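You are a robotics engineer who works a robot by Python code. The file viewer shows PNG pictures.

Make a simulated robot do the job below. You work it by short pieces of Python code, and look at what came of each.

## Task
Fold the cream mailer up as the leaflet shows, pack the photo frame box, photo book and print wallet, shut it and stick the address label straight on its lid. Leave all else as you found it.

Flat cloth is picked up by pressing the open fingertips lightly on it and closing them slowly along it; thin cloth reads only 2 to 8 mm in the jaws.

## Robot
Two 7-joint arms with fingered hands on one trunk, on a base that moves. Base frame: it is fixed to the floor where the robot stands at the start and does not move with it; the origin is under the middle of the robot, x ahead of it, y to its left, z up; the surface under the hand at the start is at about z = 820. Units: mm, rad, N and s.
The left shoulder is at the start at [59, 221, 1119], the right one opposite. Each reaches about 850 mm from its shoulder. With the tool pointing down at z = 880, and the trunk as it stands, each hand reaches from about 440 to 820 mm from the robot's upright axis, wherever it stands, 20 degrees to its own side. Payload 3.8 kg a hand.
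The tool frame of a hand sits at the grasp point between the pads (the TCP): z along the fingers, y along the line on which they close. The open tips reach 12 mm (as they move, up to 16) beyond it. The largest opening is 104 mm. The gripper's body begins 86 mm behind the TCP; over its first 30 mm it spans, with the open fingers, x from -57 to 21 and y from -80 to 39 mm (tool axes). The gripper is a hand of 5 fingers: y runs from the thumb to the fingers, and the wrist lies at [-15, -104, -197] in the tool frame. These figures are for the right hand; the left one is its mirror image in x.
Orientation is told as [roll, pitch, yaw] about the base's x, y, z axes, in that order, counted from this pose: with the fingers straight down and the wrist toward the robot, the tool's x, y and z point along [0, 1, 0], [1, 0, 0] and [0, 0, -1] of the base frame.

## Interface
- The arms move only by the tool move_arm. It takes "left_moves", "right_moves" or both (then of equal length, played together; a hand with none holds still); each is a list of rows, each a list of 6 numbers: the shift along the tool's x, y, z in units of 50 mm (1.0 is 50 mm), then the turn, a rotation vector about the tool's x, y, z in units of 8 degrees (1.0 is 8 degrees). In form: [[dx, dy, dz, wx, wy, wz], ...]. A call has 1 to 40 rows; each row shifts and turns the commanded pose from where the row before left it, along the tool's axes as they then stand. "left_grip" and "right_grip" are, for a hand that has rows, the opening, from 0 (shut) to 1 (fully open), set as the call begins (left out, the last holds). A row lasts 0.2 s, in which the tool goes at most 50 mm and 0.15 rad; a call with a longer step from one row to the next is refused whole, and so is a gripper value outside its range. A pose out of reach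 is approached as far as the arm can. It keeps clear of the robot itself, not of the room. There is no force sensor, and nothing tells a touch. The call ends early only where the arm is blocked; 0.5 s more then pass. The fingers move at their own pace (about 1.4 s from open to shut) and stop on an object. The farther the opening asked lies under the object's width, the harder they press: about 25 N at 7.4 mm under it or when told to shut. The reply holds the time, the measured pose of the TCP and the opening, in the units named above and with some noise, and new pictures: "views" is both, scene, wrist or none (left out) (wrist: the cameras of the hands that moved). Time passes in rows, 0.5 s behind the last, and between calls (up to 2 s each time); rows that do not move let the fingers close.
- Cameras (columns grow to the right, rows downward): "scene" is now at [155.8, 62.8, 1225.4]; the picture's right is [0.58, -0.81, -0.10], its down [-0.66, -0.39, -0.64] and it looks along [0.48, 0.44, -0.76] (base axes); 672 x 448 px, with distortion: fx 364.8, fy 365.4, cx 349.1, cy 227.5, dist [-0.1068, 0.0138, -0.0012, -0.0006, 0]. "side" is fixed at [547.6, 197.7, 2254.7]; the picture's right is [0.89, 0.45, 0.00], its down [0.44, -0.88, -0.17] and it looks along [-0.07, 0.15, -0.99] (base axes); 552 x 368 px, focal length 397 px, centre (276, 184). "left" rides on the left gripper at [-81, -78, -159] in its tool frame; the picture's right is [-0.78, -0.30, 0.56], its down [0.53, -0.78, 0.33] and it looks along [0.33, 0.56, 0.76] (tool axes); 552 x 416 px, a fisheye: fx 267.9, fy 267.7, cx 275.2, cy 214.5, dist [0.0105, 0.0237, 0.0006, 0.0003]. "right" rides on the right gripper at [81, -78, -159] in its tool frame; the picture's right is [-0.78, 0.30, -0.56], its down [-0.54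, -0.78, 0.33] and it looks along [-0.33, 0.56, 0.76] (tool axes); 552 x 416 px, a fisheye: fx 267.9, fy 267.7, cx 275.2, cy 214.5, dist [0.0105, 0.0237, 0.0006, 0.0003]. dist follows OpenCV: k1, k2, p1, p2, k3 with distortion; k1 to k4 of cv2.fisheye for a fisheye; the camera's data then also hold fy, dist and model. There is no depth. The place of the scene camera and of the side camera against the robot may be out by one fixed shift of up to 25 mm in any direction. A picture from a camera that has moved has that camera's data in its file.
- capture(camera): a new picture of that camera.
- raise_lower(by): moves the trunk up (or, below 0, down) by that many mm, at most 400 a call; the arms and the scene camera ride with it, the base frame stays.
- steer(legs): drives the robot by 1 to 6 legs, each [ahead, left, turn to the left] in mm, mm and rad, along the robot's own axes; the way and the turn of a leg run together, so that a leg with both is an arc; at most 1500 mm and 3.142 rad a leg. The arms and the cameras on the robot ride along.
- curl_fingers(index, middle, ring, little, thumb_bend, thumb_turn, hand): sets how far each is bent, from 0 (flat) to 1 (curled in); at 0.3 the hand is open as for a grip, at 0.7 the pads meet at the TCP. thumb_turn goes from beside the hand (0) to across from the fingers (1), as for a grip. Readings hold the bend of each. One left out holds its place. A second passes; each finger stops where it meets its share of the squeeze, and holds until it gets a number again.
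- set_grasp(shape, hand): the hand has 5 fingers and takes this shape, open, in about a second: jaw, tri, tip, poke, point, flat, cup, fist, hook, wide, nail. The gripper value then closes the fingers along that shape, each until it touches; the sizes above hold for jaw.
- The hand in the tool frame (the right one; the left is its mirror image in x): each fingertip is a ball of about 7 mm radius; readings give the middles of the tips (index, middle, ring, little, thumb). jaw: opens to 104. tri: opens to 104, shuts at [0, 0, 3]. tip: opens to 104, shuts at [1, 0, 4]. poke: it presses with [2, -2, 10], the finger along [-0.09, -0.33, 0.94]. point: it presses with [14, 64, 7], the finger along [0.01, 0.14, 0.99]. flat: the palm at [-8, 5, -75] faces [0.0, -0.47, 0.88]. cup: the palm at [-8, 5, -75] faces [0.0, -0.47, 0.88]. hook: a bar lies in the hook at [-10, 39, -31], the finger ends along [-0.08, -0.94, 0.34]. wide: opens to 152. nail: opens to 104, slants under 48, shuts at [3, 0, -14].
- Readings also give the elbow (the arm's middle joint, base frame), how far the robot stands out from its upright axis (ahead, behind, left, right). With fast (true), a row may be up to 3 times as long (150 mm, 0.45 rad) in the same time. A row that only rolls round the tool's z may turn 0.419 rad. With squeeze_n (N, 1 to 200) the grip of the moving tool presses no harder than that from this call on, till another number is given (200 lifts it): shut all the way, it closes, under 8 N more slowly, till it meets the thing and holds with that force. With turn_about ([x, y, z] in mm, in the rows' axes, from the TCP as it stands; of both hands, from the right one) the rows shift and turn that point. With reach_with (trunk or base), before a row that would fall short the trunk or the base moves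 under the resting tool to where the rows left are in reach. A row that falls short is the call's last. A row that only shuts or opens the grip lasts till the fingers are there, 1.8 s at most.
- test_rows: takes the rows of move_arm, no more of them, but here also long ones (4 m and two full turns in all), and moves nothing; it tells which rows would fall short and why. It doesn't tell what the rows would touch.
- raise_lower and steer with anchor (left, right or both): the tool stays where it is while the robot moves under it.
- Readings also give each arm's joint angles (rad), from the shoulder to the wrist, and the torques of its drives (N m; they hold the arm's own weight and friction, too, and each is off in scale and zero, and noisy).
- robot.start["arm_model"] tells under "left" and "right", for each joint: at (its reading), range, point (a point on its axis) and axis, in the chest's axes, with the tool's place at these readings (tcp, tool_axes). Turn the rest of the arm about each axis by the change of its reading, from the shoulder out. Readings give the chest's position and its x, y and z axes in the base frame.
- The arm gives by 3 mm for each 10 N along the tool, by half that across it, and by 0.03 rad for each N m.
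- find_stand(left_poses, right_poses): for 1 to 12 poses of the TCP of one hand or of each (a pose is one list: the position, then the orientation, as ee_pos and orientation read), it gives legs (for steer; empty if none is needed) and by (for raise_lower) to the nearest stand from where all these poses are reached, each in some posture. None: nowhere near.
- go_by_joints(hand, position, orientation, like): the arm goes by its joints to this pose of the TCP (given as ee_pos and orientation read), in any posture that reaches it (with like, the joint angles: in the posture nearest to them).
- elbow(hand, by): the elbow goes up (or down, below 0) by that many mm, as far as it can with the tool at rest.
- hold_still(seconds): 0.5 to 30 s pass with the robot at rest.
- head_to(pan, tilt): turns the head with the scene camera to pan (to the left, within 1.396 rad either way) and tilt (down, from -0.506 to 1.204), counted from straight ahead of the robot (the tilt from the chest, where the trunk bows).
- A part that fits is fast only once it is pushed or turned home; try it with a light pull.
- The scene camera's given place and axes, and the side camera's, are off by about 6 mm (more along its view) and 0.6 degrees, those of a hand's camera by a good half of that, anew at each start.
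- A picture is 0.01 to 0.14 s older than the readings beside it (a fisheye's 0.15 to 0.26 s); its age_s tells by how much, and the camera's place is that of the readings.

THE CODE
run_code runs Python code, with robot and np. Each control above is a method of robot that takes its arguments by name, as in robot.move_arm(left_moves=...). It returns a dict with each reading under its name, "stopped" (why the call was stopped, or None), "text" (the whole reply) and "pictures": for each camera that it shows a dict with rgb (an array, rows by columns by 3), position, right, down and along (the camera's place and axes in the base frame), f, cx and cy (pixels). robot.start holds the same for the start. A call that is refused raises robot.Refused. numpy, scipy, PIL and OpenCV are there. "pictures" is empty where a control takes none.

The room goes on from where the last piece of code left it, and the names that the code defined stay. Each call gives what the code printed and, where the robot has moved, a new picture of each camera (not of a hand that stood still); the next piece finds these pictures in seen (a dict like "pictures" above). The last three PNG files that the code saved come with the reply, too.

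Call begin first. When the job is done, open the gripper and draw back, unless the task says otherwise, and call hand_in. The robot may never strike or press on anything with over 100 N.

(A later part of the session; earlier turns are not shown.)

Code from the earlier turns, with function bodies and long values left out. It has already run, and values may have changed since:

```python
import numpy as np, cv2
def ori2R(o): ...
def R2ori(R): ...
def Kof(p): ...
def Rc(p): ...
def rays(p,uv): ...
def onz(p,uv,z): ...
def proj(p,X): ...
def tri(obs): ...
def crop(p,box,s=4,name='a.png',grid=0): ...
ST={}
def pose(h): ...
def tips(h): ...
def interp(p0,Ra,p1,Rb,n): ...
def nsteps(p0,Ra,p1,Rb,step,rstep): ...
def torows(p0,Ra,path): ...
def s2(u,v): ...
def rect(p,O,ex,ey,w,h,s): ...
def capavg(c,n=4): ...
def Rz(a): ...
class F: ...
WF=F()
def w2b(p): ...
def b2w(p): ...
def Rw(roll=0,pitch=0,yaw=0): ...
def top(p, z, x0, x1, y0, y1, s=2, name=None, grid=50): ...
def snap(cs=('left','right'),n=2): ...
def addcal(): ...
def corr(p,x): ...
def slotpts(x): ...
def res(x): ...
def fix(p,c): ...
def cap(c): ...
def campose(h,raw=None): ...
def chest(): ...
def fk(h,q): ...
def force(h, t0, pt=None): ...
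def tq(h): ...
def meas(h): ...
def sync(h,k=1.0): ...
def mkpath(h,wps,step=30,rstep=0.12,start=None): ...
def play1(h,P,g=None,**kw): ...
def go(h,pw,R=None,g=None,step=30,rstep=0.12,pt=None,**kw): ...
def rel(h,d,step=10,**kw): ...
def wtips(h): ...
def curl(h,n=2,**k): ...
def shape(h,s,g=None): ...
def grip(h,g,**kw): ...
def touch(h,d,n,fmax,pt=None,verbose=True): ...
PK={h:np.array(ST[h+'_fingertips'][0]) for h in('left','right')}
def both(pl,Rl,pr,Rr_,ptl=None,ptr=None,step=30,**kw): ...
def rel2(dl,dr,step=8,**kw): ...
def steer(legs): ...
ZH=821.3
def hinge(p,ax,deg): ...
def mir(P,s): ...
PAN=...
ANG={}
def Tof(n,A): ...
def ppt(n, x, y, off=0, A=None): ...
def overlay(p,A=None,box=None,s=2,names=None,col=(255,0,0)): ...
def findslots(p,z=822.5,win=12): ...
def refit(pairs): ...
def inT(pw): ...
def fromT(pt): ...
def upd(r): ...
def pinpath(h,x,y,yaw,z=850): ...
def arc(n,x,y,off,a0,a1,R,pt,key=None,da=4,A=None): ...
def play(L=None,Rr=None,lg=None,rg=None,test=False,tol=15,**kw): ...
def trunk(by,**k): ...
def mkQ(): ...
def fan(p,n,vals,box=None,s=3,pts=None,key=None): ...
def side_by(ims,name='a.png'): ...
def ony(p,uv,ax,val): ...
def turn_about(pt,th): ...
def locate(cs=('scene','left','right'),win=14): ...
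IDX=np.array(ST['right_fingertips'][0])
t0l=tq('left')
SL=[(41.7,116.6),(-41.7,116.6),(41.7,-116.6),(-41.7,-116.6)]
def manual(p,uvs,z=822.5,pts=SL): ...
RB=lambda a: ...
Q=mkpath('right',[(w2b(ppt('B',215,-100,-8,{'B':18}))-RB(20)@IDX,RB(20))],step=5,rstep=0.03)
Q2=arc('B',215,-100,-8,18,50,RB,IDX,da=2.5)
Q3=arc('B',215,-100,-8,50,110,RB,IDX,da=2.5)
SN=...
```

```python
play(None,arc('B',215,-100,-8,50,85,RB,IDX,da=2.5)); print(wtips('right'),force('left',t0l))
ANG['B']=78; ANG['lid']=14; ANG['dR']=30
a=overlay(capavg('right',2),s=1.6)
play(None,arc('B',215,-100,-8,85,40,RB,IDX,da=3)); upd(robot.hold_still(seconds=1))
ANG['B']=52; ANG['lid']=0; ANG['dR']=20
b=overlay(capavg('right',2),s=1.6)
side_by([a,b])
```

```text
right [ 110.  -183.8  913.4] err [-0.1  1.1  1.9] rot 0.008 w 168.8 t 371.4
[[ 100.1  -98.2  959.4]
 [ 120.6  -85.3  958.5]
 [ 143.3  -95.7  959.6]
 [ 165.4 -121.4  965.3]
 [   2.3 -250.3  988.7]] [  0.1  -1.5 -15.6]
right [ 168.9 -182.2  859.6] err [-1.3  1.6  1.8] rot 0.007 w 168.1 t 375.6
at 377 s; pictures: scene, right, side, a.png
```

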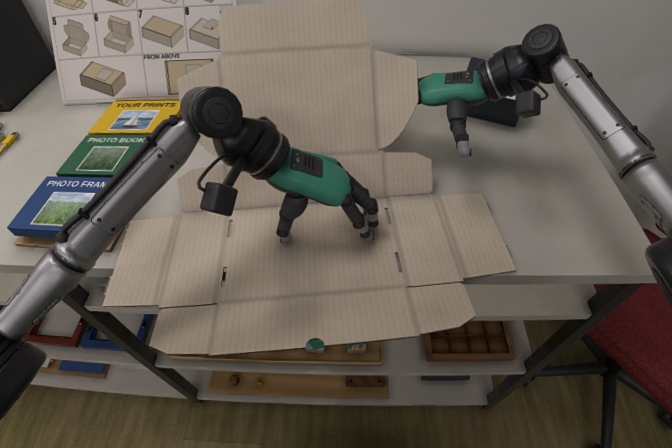

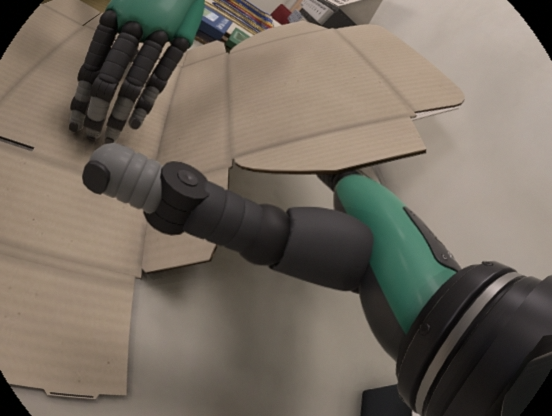

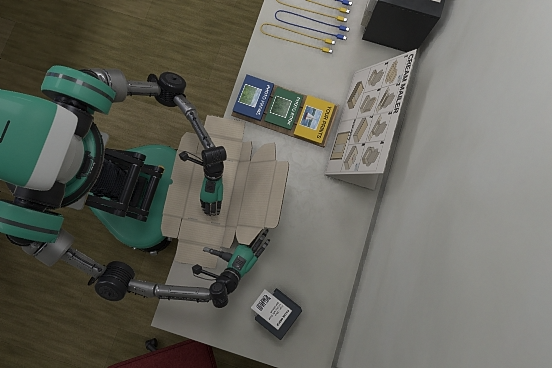

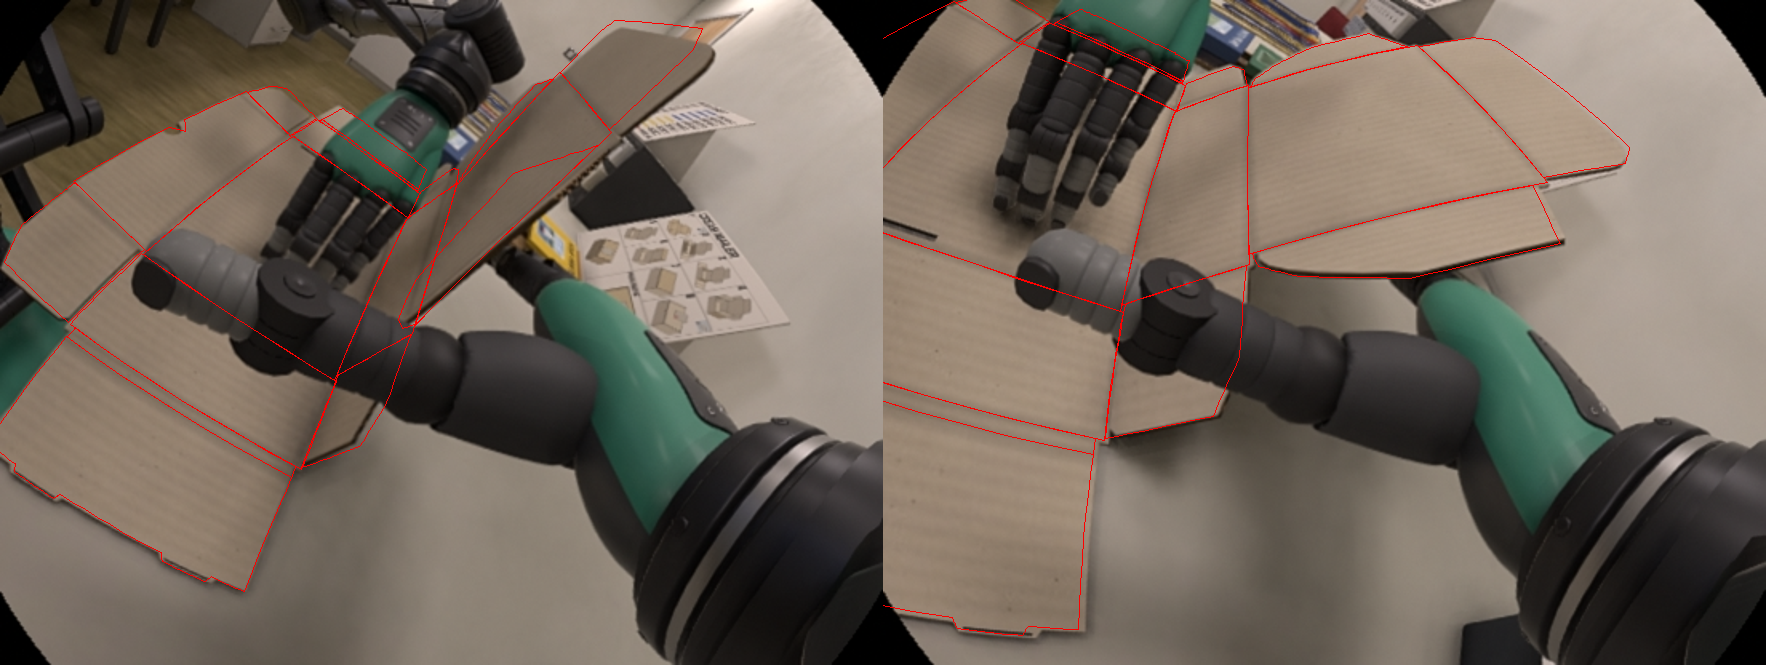

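```python
rel('left',[0,0,14],step=4); rel('left',[-20,0,40],step=15); sync('left')
shape('left','jaw',1.0); shape('left','poke'); upd(robot.hold_still(seconds=1)); PK['left']=np.array(ST['left_fingertips'][0]); print(PK['left'])
Rl=Rw(0,-25,-15)
go('left',[0,-50,870],Rl,pt=PK['left'],free=True)
go('left',[8,-55,838],pt=PK['left'],step=8,free=True); go('left',[8,-55,832],pt=PK['left'],free=True)
touch('left',[0,0,-2.5],10,11,pt=PK['left'])
SN=locate()
side_by([overlay(SN['right'],s=1.6),overlay(SN['left'],s=1.6)])
```

```text
left [  6.4 -21.5 837.2] err [0.9 2.4 0.2] rot 0.002 w 102.8 t 379.9
left [-15.1 -21.4 876.4] err [-0.6  2.5 -0.6] rot 0.003 w 102.5 t 381.0
[-1.3  1.3  2.6]
left [ -2.3 -49.9 872.8] err [-0.4 -1.8  1. ] rot 0.003 w 0.0 t 388.6
left [  5.5 -53.2 839.9] err [-0.6 -0.   0.1] rot 0.005 w 0.0 t 390.0
left [  6.  -54.5 833.4] err [-0.1 -1.3 -0.4] rot 0.004 w 0.0 t 390.5
0 cmd [  6.3 -53.4 831.2] e [ 0.2 -0.1  0.1] F [-0.2  0.5 -2.2] tips [ -1.3   1.3   2.6  -5.8  -3.  -40.8]
1 cmd [  6.3 -53.4 828.7] e [0.5 0.  2.3] F [-0.3  1.7 -5. ] tips [ -2.3   0.3   2.2  -5.8  -3.  -40.8]
2 cmd [  6.3 -53.4 826.2] e [0.4 1.  4.8] F [-1.6  0.1 -9.2] tips [ -2.4   1.1   3.2  -5.8  -3.  -40.8]
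3 cmd [  6.3 -53.4 823.7] e [0.1 1.1 7.1] F [  0.   -0.7 -13.4] tips [ -2.4   1.1   3.2  -5.8  -3.  -40.8]
shift [-3.   1.7] turn 0.0114 res 0.8 6
T [-144.    31.9    0. ] 0.116
at 393 s; pictures: scene, left, side, a.png
```

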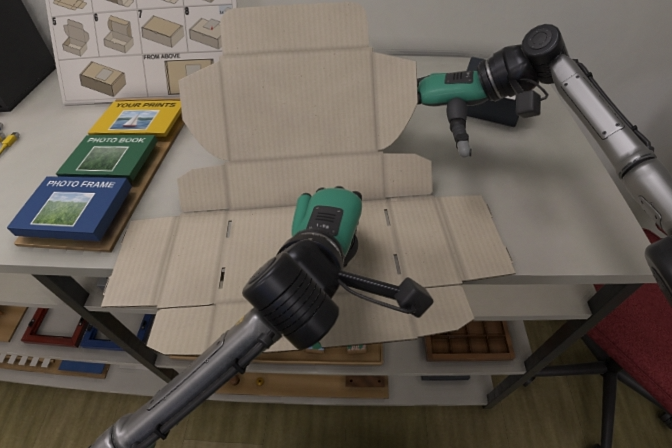

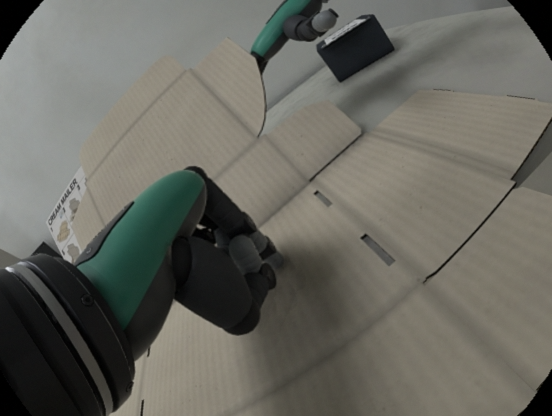

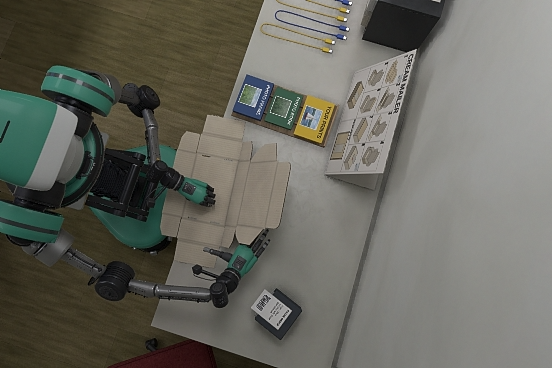

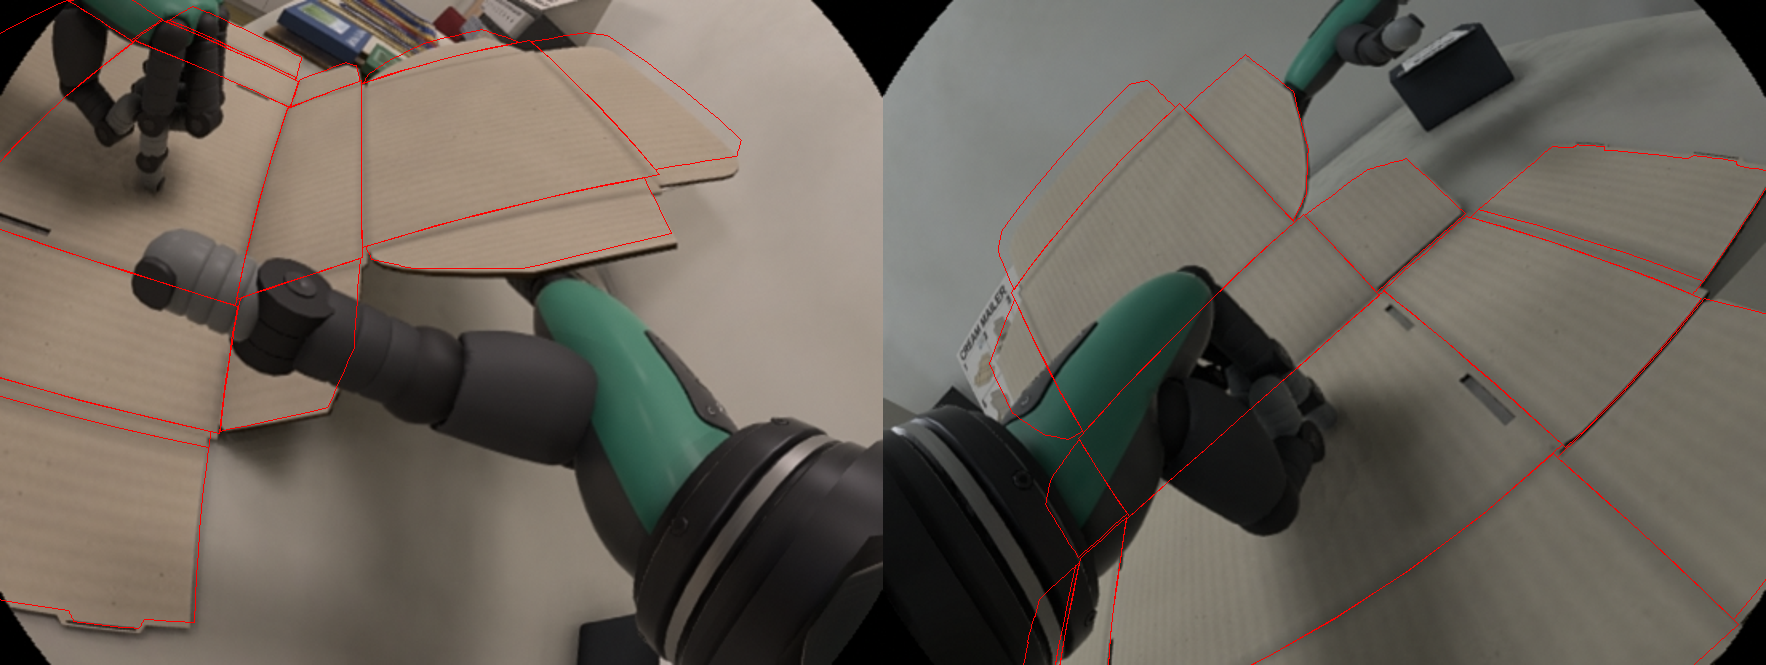

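```python
ANG['lid']=0
RB=lambda a:Rw(0,-15,np.interp(a,[45,75],[72,92]))
Q=mkpath('right',[(w2b(ppt('B',200,-92,-8,{'B':46}))-RB(46)@IDX,RB(46))],step=5,rstep=0.04)
play(None,Q+arc('B',200,-92,-8,46,113,RB,IDX,da=3)); print(wtips('right')[0])
ANG['B']=108; ANG['lid']=12
a=overlay(capavg('right',2),s=1.6)
play(None,arc('B',200,-92,-8,113,70,RB,IDX,da=3)); upd(robot.hold_still(seconds=1))
ANG['B']=86; ANG['lid']=0
b=overlay(capavg('right',2),s=1.6)
side_by([a,b])
```

```text
right [  52.6 -175.1  892.1] err [-0.4  1.4  0.9] rot 0.009 w 169.0 t 398.8
[ 40.6 -88.9 940.5]
right [ 137.2 -176.4  889.1] err [-0.1  0.8  1.5] rot 0.007 w 168.5 t 402.4
at 403 s; pictures: scene, right, side, a.png
```

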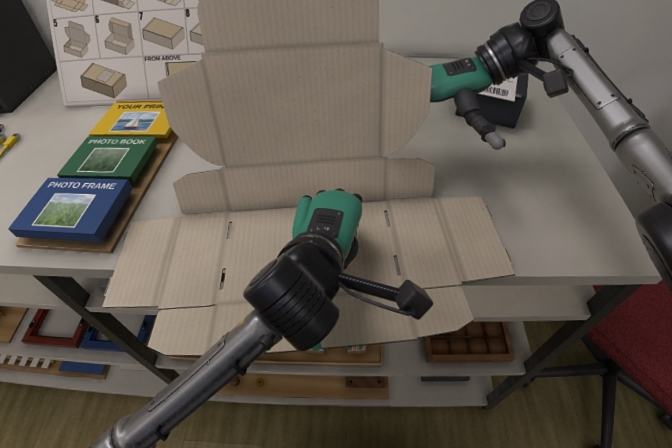

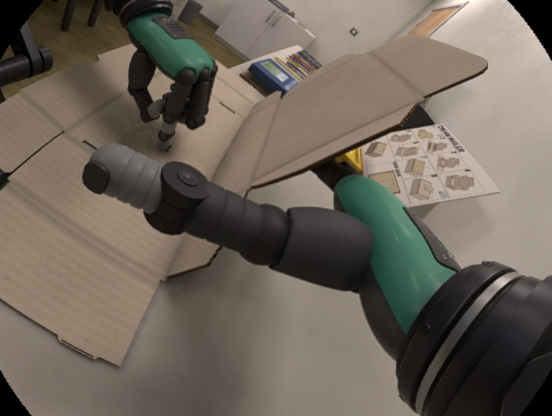

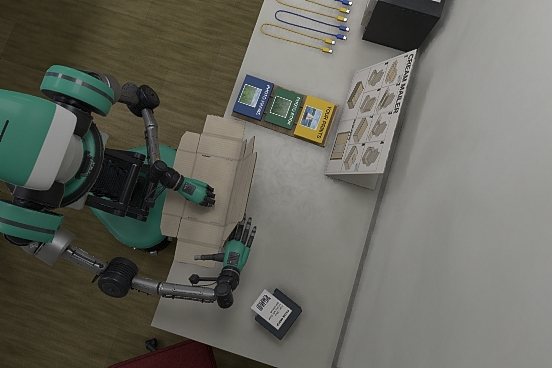

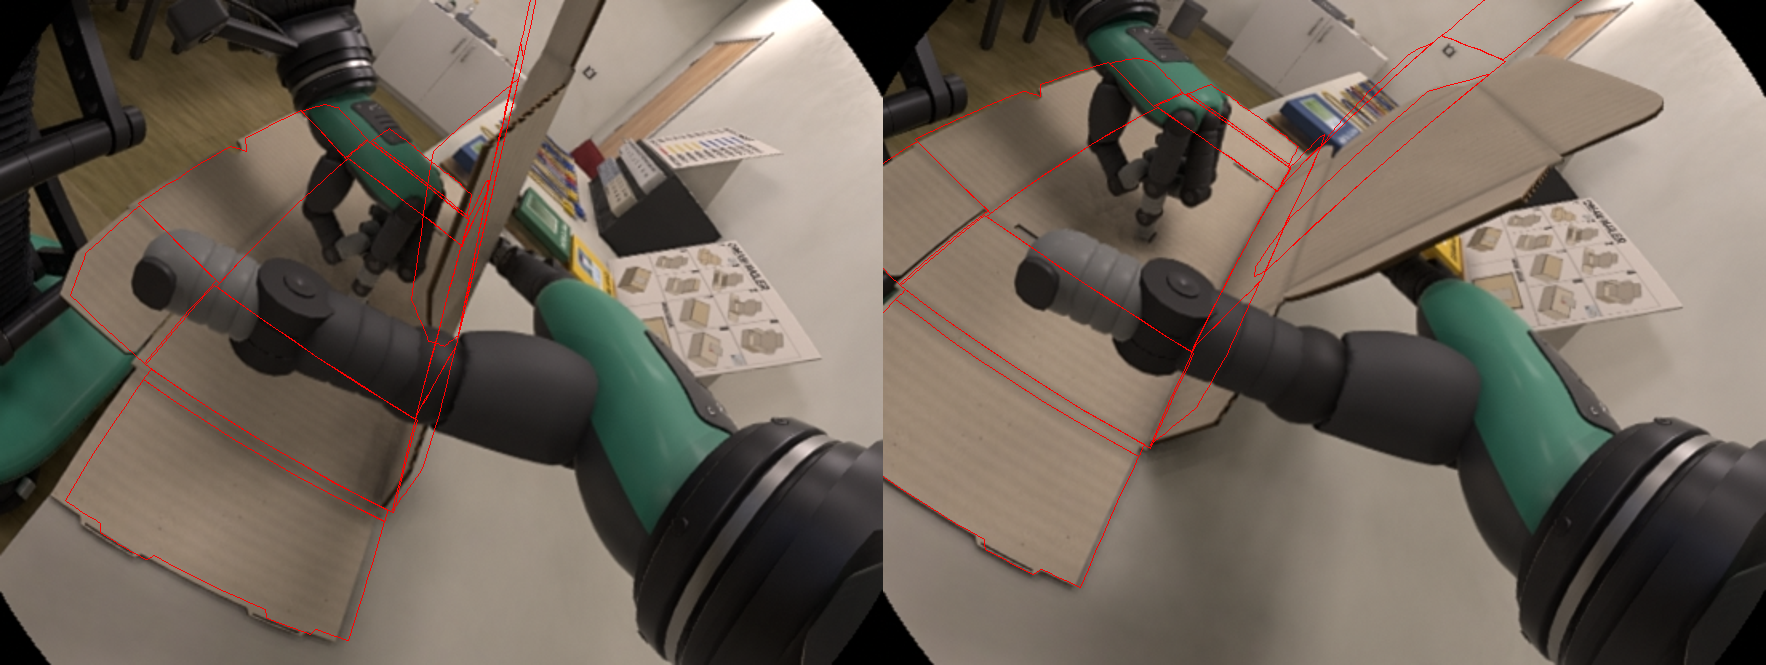

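```python
src8=r'''
from scipy.ndimage import map_coordinates, gaussian_filter
def grads(p):
    if '_g' not in p:
        a=np.log(p['rgb'].astype(float)+12); a=np.dstack([a.mean(2),2.5*(a[...,0]-a[...,2])])
        p['_g']=[(gaussian_filter(a[...,c],0.9,order=(0,1)),gaussian_filter(a[...,c],0.9,order=(1,0))) for c in range(2)]
    return p['_g']
def edgepts(n,step=5):
    P=np.array(PAN[n][3]+PAN[n][3][:1],float); a=[];t=[]
    for i in range(len(P)-1):
        L=np.linalg.norm(P[i+1]-P[i]); k=max(1,int(L/step))
        for j in range(k): a.append(P[i]+(P[i+1]-P[i])*(j+.5)/k); t.append((P[i+1]-P[i])/L)
    a=np.array(a); t=np.array(t)
    return np.c_[a,np.full(len(a),ZH),np.ones(len(a))],np.c_[t,np.zeros((len(a),2))]
EP={n:edgepts(n) for n in PAN}
def score(pics,names,A):
    X=np.vstack([EP[n][0]@Tof(n,A).T for n in names])[:,:3]; D=np.vstack([EP[n][1]@Tof(n,A).T for n in names])[:,:3]
    tot=0
    for p in pics:
        u=proj(p,w2b(X)); v=proj(p,w2b(X+D))-u; L=np.linalg.norm(v,axis=1); v/=L[:,None]+1e-9
        H,Wd=p['rgb'].shape[:2]; ok=(u[:,0]>2)&(u[:,0]<Wd-3)&(u[:,1]>2)&(u[:,1]<H-3)
        c=[u[ok,1],u[ok,0]]; e=0;f=0
        for gx,gy in grads(p):
            a,b=map_coordinates(gx,c,order=1),map_coordinates(gy,c,order=1)
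            e=e+(a*v[ok,1]-b*v[ok,0])**2; f=f+(a*v[ok,0]+b*v[ok,1])**2
        tot+=np.sum(np.tanh(np.maximum(np.sqrt(e)-2*np.sqrt(f),0)/0.035))
    return tot/len(X)
def scan(pics,key,lo,hi,names=None,st=1.0,setit=True):
    if isinstance(pics,dict): pics=list(pics.values())
    vals=np.arange(lo,hi+.01,st); sc=[]
    for v in vals:
        A=dict(ANG); A[key]=v; sc.append(score(pics,names or [key],A))
    sc=np.array(sc); pk=[i for i in range(len(sc)) if sc[i]>=sc[max(0,i-3):i+4].max()]; pk.sort(key=lambda i:-sc[i])
    print(key,[(float(vals[i]),round(float(sc[i]),2)) for i in pk[:3]],'med %.2f'%np.median(sc))
    if setit: ANG[key]=float(vals[pk[0]])
'''
open('h8.py','w').write(src8); exec(src8)
play(None,arc('B',200,-92,-8,70,55,RB,IDX,da=3))
SN=snap(('scene','left','right'))
scan(SN,'B',55,95,['B','eBL','eBR','lid','dL']); scan(SN,'lid',-15,15,['lid','dL','T']); scan(SN,'B',55,95,['B','eBL','eBR']); scan(SN,'lid',-15,15,['lid','dL','T']); scan(SN,'dR',-10,40); scan(SN,'F',0,30,['F','eFL','eFR'])
side_by([overlay(SN['right'],s=1.6),overlay(SN['left'],s=1.6)])
```

```text
right [ 148.8 -176.8  873.5] err [-0.8  0.8  2.4] rot 0.008 w 168.4 t 404.6
B [(67.0, 1.03), (61.0, 0.85), (93.0, 0.51)] med 0.65
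lid [(-2.0, 1.11), (7.0, 0.56)] med 0.51
B [(62.0, 1.1), (67.0, 1.05), (93.0, 0.69)] med 0.83
lid [(5.0, 1.14), (-3.0, 0.48)] med 0.47
dR [(22.0, 1.31), (36.0, 0.85), (-10.0, 0.57)] med 0.84
F [(9.0, 0.86), (30.0, 0.39)] med 0.55
at 405 s; pictures: scene, right, side, a.png
```

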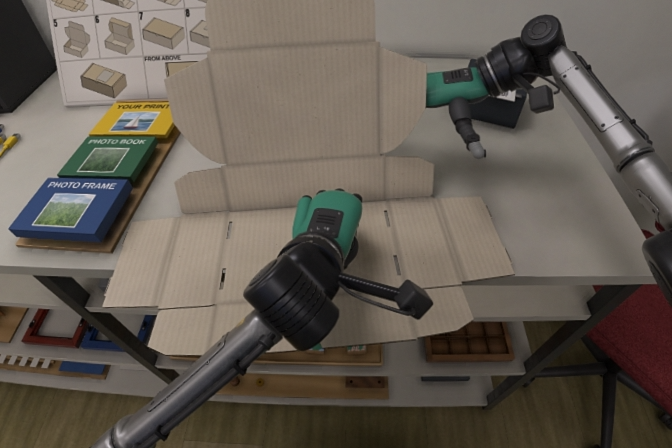

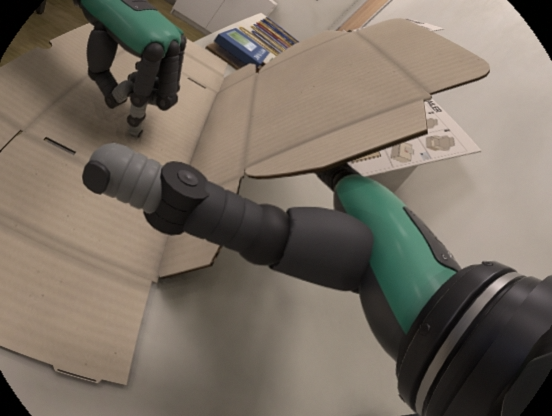

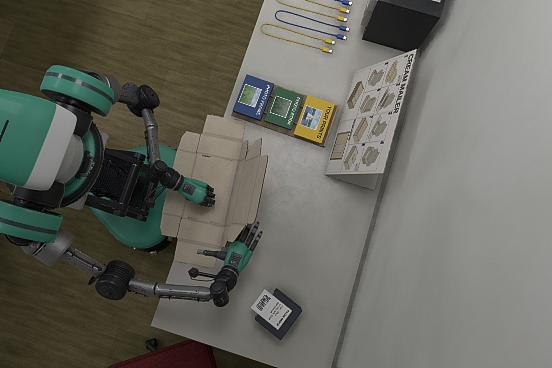

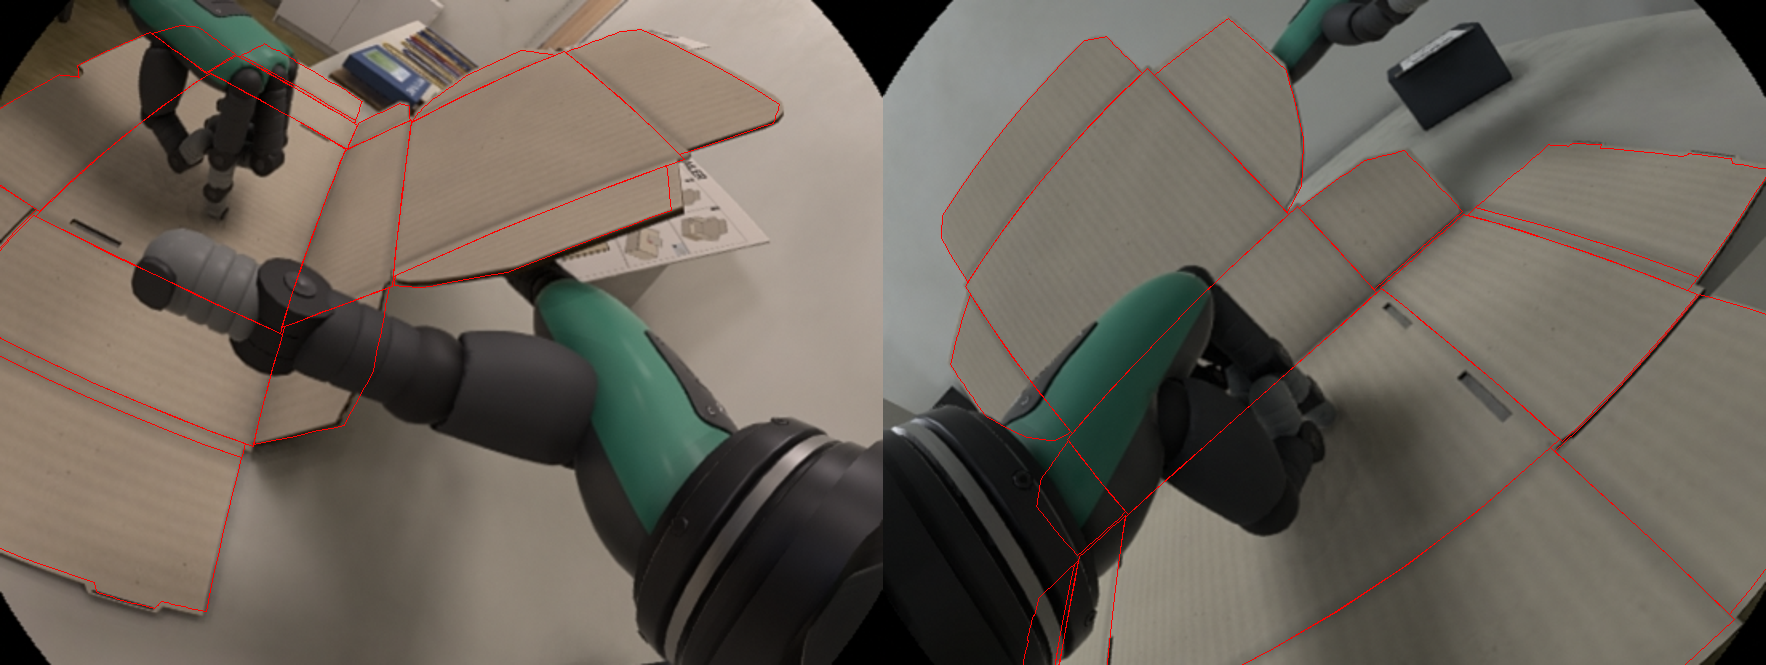

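```python
def fitB(SN,lo,hi):
    best=None; pics=list(SN.values())
    for b in np.arange(lo,hi,1.5):
        for l in np.arange(-12,16,2.):
            A=dict(ANG); A['B']=b; A['lid']=l; sc=score(pics,['B','eBL','eBR','lid','dL','T'],A)
            if best is None or sc>best[0]: best=(sc,b,l)
    print('B,lid',np.round(best,2)); ANG['B'],ANG['lid']=best[1:]
for a0,a1 in((55,42),(42,28)):
    play(None,arc('B',200,-92,-8,a0,a1,lambda a:Rw(0,-15,np.interp(a,[28,45,75],[66,72,92])),IDX,da=3))
    SN=snap(('scene','left','right')); fitB(SN,30,70); scan(SN,'dR',-10,40)
side_by([overlay(SN['right'],s=1.6),overlay(SN['left'],s=1.6)])
```

```text
right [ 157.9 -175.1  853.5] err [0.4 1.  2. ] rot 0.007 w 168.4 t 406.6
B,lid [ 1. 69. -4.]
dR [(19.0, 1.88), (34.0, 1.37)] med 1.32
right [ 165.6 -174.5  827.3] err [-0.  -0.2  1.1] rot 0.011 w 168.4 t 408.5
B,lid [ 0.9 61.5  6. ]
dR [(22.0, 1.39), (37.0, 0.95), (-9.0, 0.54)] med 0.88
at 409 s; pictures: scene, right, side, a.png
```

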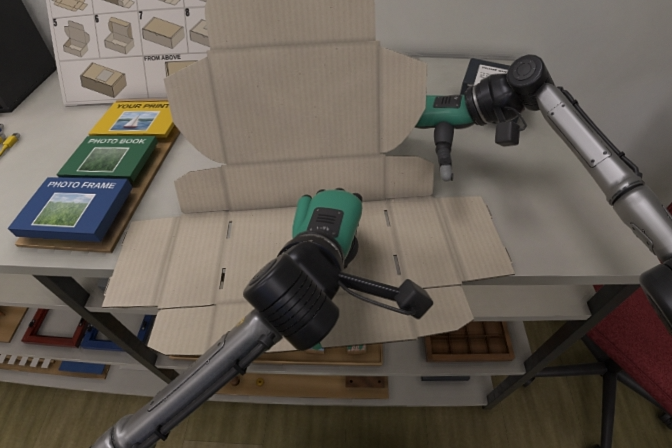

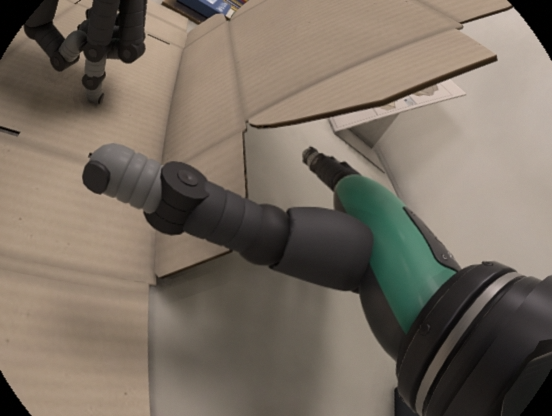

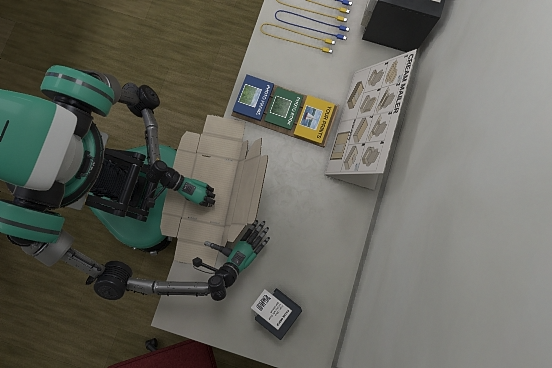

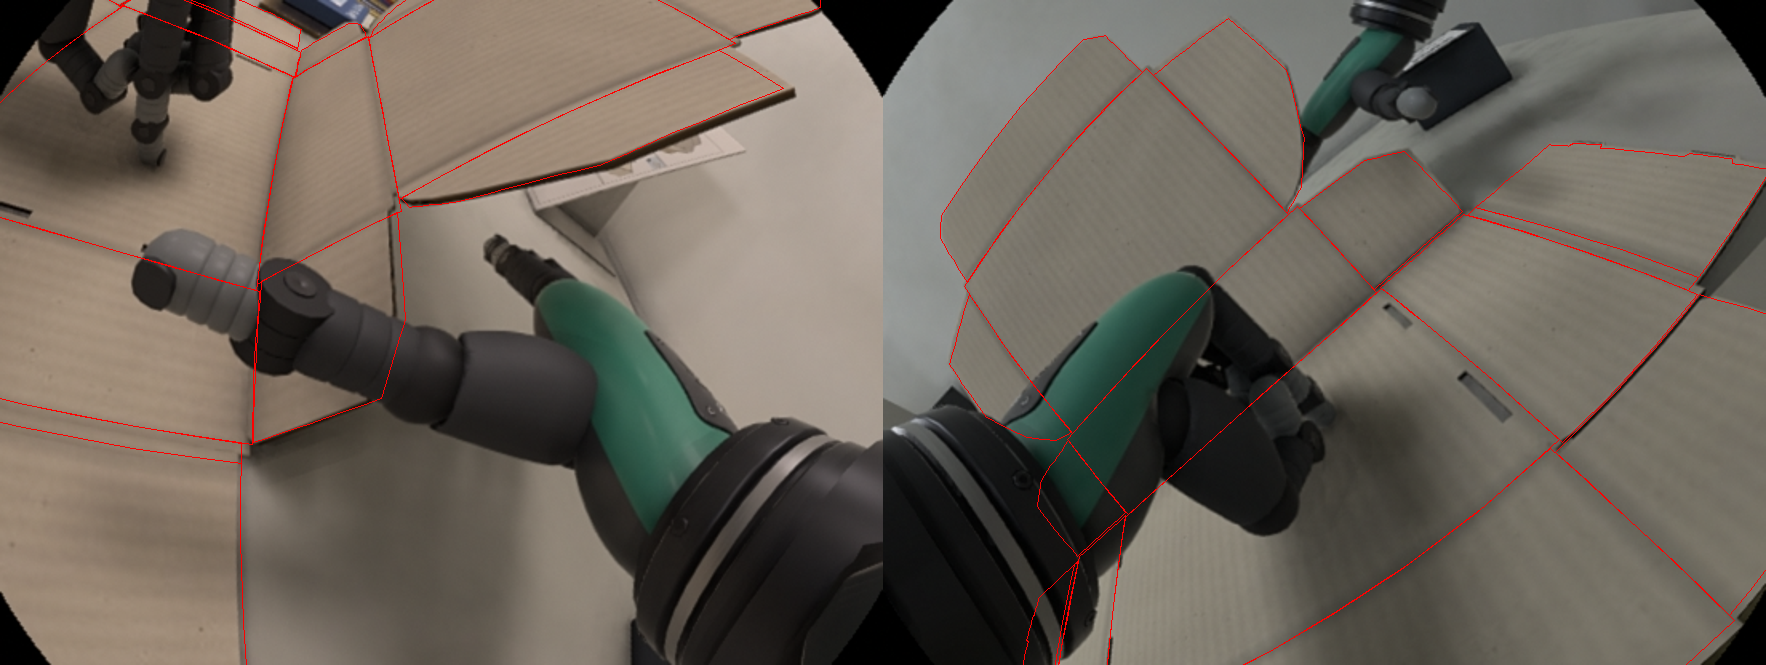

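```python
RB=lambda a:Rw(0,-15,np.interp(a,[28,45,75],[66,72,92]))
play(None,arc('B',200,-92,-8,28,113,RB,IDX,da=4)); print(wtips('right')[0])
SN=snap(('scene','left','right')); fitB(SN,95,115); a=overlay(SN['right'],s=1.6)
upd(robot.hold_still(seconds=20))
SN=snap(('scene','left','right')); fitB(SN,95,115)
play(None,arc('B',200,-92,-8,113,50,RB,IDX,da=4))
SN=snap(('scene','left','right')); fitB(SN,55,95)
upd(robot.hold_still(seconds=10))
SN=snap(('scene','left','right')); fitB(SN,55,95); print(ANG['B']+ANG['lid']*0.75)
side_by([a,overlay(SN['right'],s=1.6)])
```

```text
right [  52.8 -176.1  893.3] err [-0.3  0.4  2.1] rot 0.008 w 168.9 t 413.8
[ 40.  -89.7 940. ]
B,lid [  0.8 111.5   2. ]
B,lid [  0.9 113.    0. ]
right [ 152.1 -176.5  866.5] err [-0.5  0.6  2.4] rot 0.006 w 168.0 t 438.5
B,lid [ 0.9 88.  -4. ]
B,lid [ 0.9 86.5 -2. ]
85.0
at 449 s; pictures: scene, right, side, a.png
```

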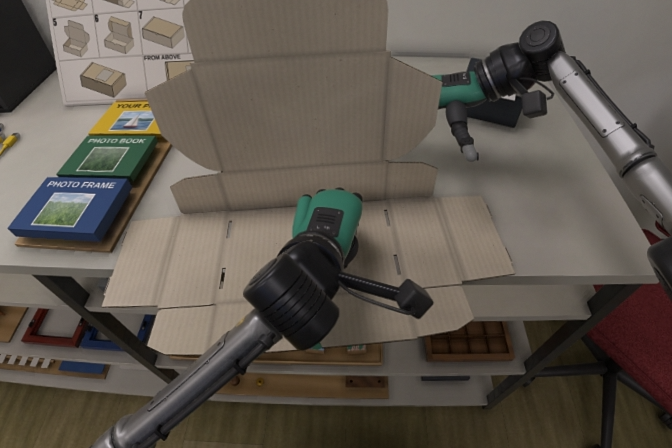

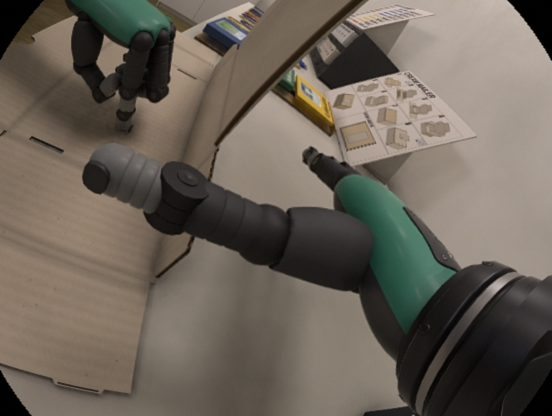

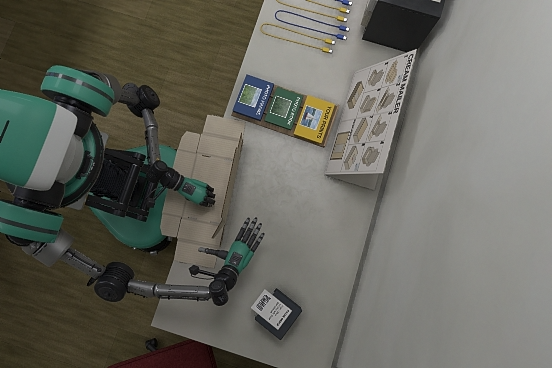

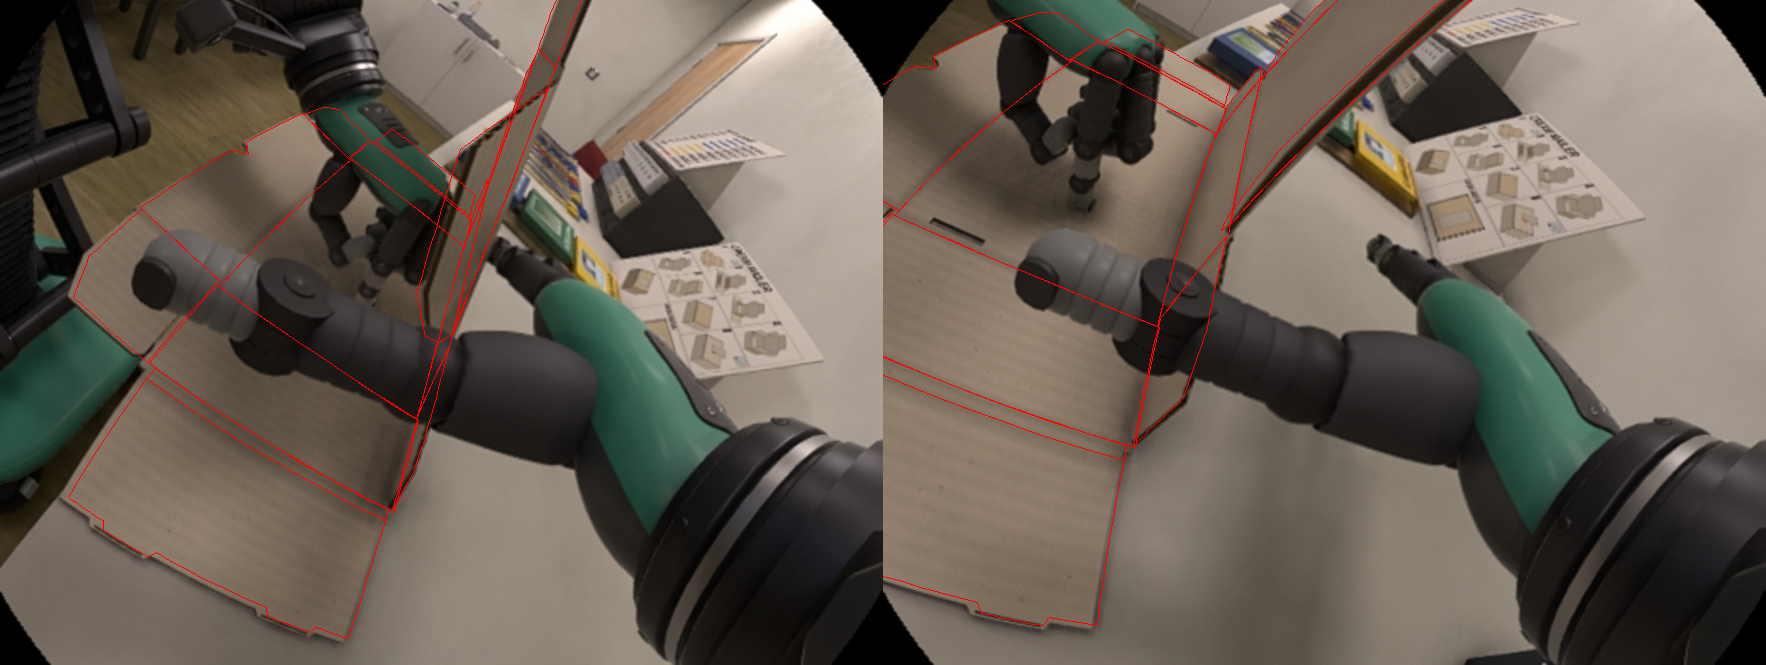

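```python
ANG['F']=10
go('right',[150,-235,905],pt=IDX,step=20); go('right',[40,-270,905],Rw(0,-10,55),pt=IDX,free=True)
rel('left',[0,0,12],step=4); rel('left',[-10,0,35],step=15); sync('left')
go('left',[-15,20,890],Rw(0,0,-80),free=True)
shape('left','jaw',1.0)
shape('right','flat'); curl('right',n=2,little=0.6); print(ST['right_fingertips'])
print(b2w(ST['robot x, y, heading'][:2]+[0]),ST['robot x, y, heading'][2]-WF.a)
rel2([30,0,10],[40,0,0],step=30)
trunk(40); steer([[-100,20,0.05]])
print(b2w(ST['robot x, y, heading'][:2]+[0]),wtips('right'),wtips('left'))
```

```text
right [ 140.2 -318.6  862.6] err [0.3 1.5 2.7] rot 0.006 w 168.0 t 451.4
right [  -1.9 -348.5  869.3] err [-0.7  0.8  1.8] rot 0.013 w 168.0 t 452.9
left [  8.  -56.5 835.6] err [-0.6 -1.3 -0.1] rot 0.003 w 0.0 t 453.9
left [ -2.4 -55.6 870.5] err [-1.1 -0.4 -0.2] rot 0.002 w 0.0 t 455.0
left [-12.7  20.8 891.3] err [2.3 0.8 1.3] rot 0.008 w 0.0 t 457.6
[[10.9, 92.1, -19.0], [-10.3, 106.7, -18.6], [-34.1, 98.0, -24.2], [-48.7, 20.5, -12.0], [42.9, 55.5, -47.5]]
[-472.8  -14.9    0. ] -0.09641958215159452
left [ 16.7  20.1 901.5] err [1.  0.1 1.3] rot 0.004 w 97.8 t 464.8
right [  39.  -347.4  868.8] err [0.7 1.9 0.7] rot 0.005 w 39.5 t 464.8
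[-210.8, 139.3, 1165.0] [0.9762, 0.1765, -0.1262] [-238.0, 218.0]
[-315.9, 138.2, 0.232]
[-569.3   12.3    0. ] [[  -3.7 -215.3  942. ]
 [  22.1 -214.6  944.2]
 [  37.1 -235.4  948.3]
 [   9.8 -305.9  922.7]
 [ -52.7 -232.9  963.1]] [[-75.6  18.5 934.2]
 [-58.5  17.2 934.5]
 [-41.1  19.5 938.3]
 [-26.9  25.5 957.9]
 [-94.6 131.1 937. ]]
at 468 s; pictures: scene, right, left, side
```

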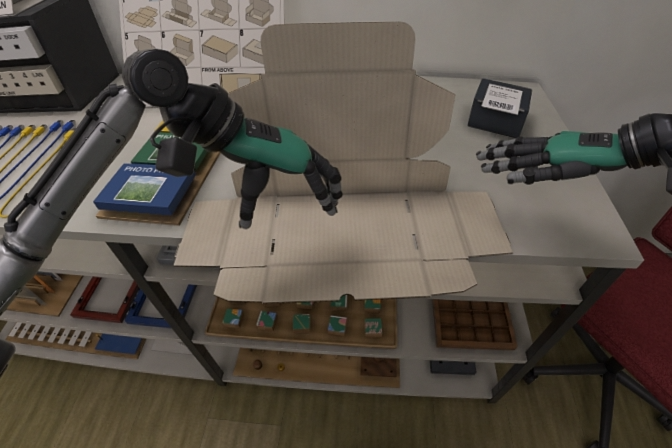

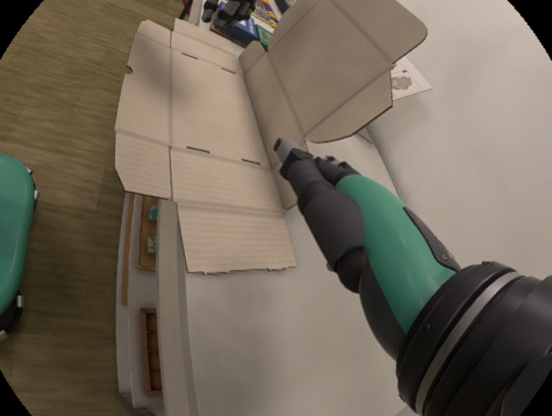

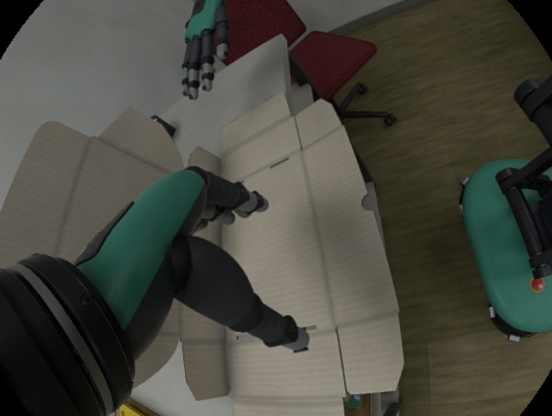

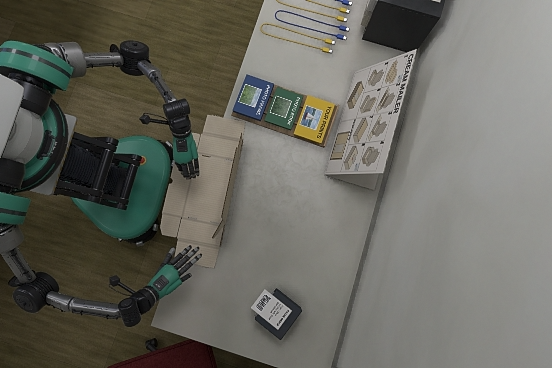

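```python
SN=locate()
RNG=np.array(ST['right_fingertips'][2]); Rsp=Rw(0,-10,48)
Q=mkpath('right',[(w2b([-60,-170,885])-Rsp@RNG,Rsp),(w2b([-168,-70,860])-Rsp@RNG,Rsp),(w2b([-168,-70,812])-Rsp@RNG,Rsp)])
Q2=mkpath('right',[(w2b([-134,-42,812])-Rsp@RNG,Rsp)],step=8,start=Q[-1])+arc('F',-134,-42,-8,0,118,Rsp,RNG)
P=mkpath('left',[(w2b([-3,5,880]),Rw(0,0,-88)),(w2b([-3,5,850]),None)])
ok=play(P,test=True),play(None,Q+Q2,test=True); print(ok)
if all(ok):
    play(P,Q,free=True); go('left',[-3,5,838],step=6,free=True)
    t0l=tq('left'); go('left',[-3,5,824],step=3); print(force('left',t0l),wtips('left'),wtips('right'))
```

```text
shift [-0.9  0.2] turn -0.0020 res 1.2 6
T [-144.9   32.     0. ] 0.114
(True, True)
left [ -3.8   6.7 852.1] err [-0.8  1.7  2.1] rot 0.004 w 97.8 t 473.5
right [-256.2 -115.2  771. ] err [-1.1  0.6 -0.2] rot 0.002 w 39.4 t 473.5
left [ -4.    5.  838.8] err [-1.   0.   0.8] rot 0.003 w 97.8 t 474.5
left [ -3.1   4.2 832.1] err [-0.1 -0.8  8.1] rot 0.024 w 96.7 t 476.0
[ -0.2  -1.9 -14.6] [[ -7.2 -51.4 829.9]
 [ 10.8 -52.7 830.4]
 [ 27.2 -54.9 833.4]
 [ 42.  -51.2 853.1]
 [ -4.7  64.6 829.1]] [[-207.9  -43.4  805.5]
 [-181.   -46.9  808.8]
 [-169.8  -69.9  812.8]
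 [-208.5 -134.8  787.3]
 [-257.7  -52.5  828.3]]
at 476 s; pictures: scene, right, left, side
```

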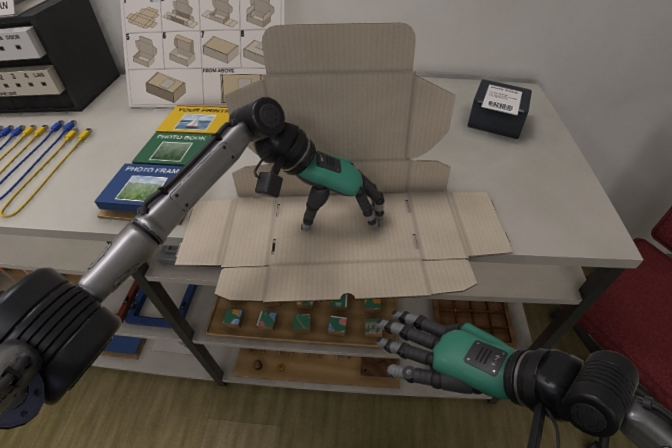

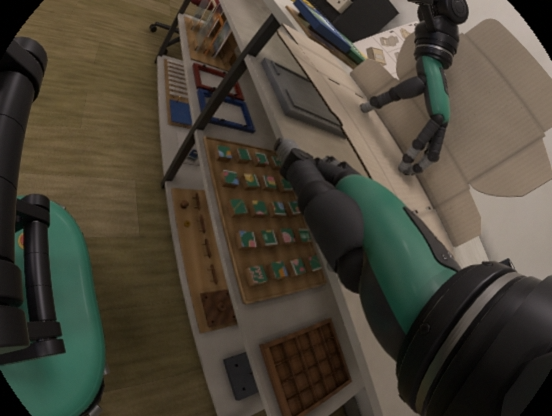

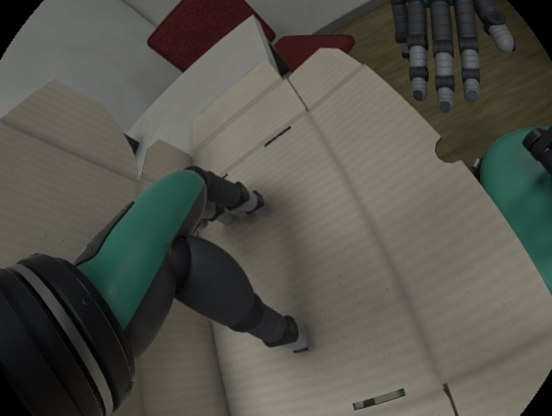

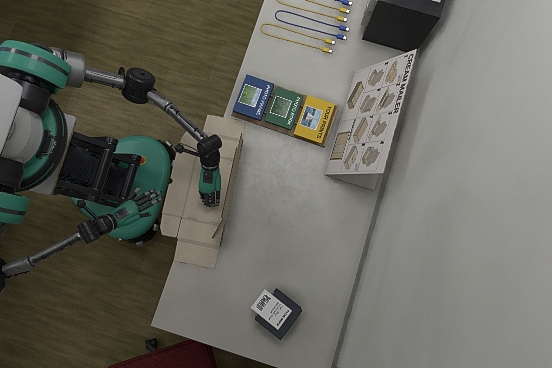

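```python
go('right',[-134,-42,812],pt=RNG,step=8)
play(None,arc('F',-134,-42,-8,0,60,Rsp,RNG,da=2)); print(force('left',t0l))
play(None,arc('F',-134,-42,-8,60,113,Rsp,RNG,da=2)); print(force('left',t0l),wtips('right'))
SN=locate(); scan(SN,'F',85,125,['F','eFL','eFR'])
side_by([overlay(SN['right'],s=1.6),overlay(SN['left'],s=1.6)])
```

```text
right [-223.1  -87.4  771.7] err [-2.   0.4  0.5] rot 0.002 w 39.4 t 480.4
right [-199.9  -88.5  824.2] err [ 0.3 -0.7 -0.3] rot 0.007 w 39.6 t 486.7
[ -0.8  -0.1 -14.5]
right [-152.7  -87.3  836.3] err [-1.5  0.5  1.6] rot 0.007 w 39.6 t 492.4
[ -3.3   0.7 -13.3] [[-102.4  -14.7  872. ]
 [ -77.4  -18.2  873.5]
 [ -72.3  -40.1  873.2]
 [-104.4 -106.2  851.9]
 [-154.1  -24.1  892.7]]
too few slots [((41.7, -116.6), (np.float64(43.03333333333333), np.float64(-118.56587242491933)))]
T [-144.9   32.     0. ] 0.114
F [(109.0, 1.4), (86.0, 0.89)] med 0.86
at 493 s; pictures: scene, right, left, side, a.png
```

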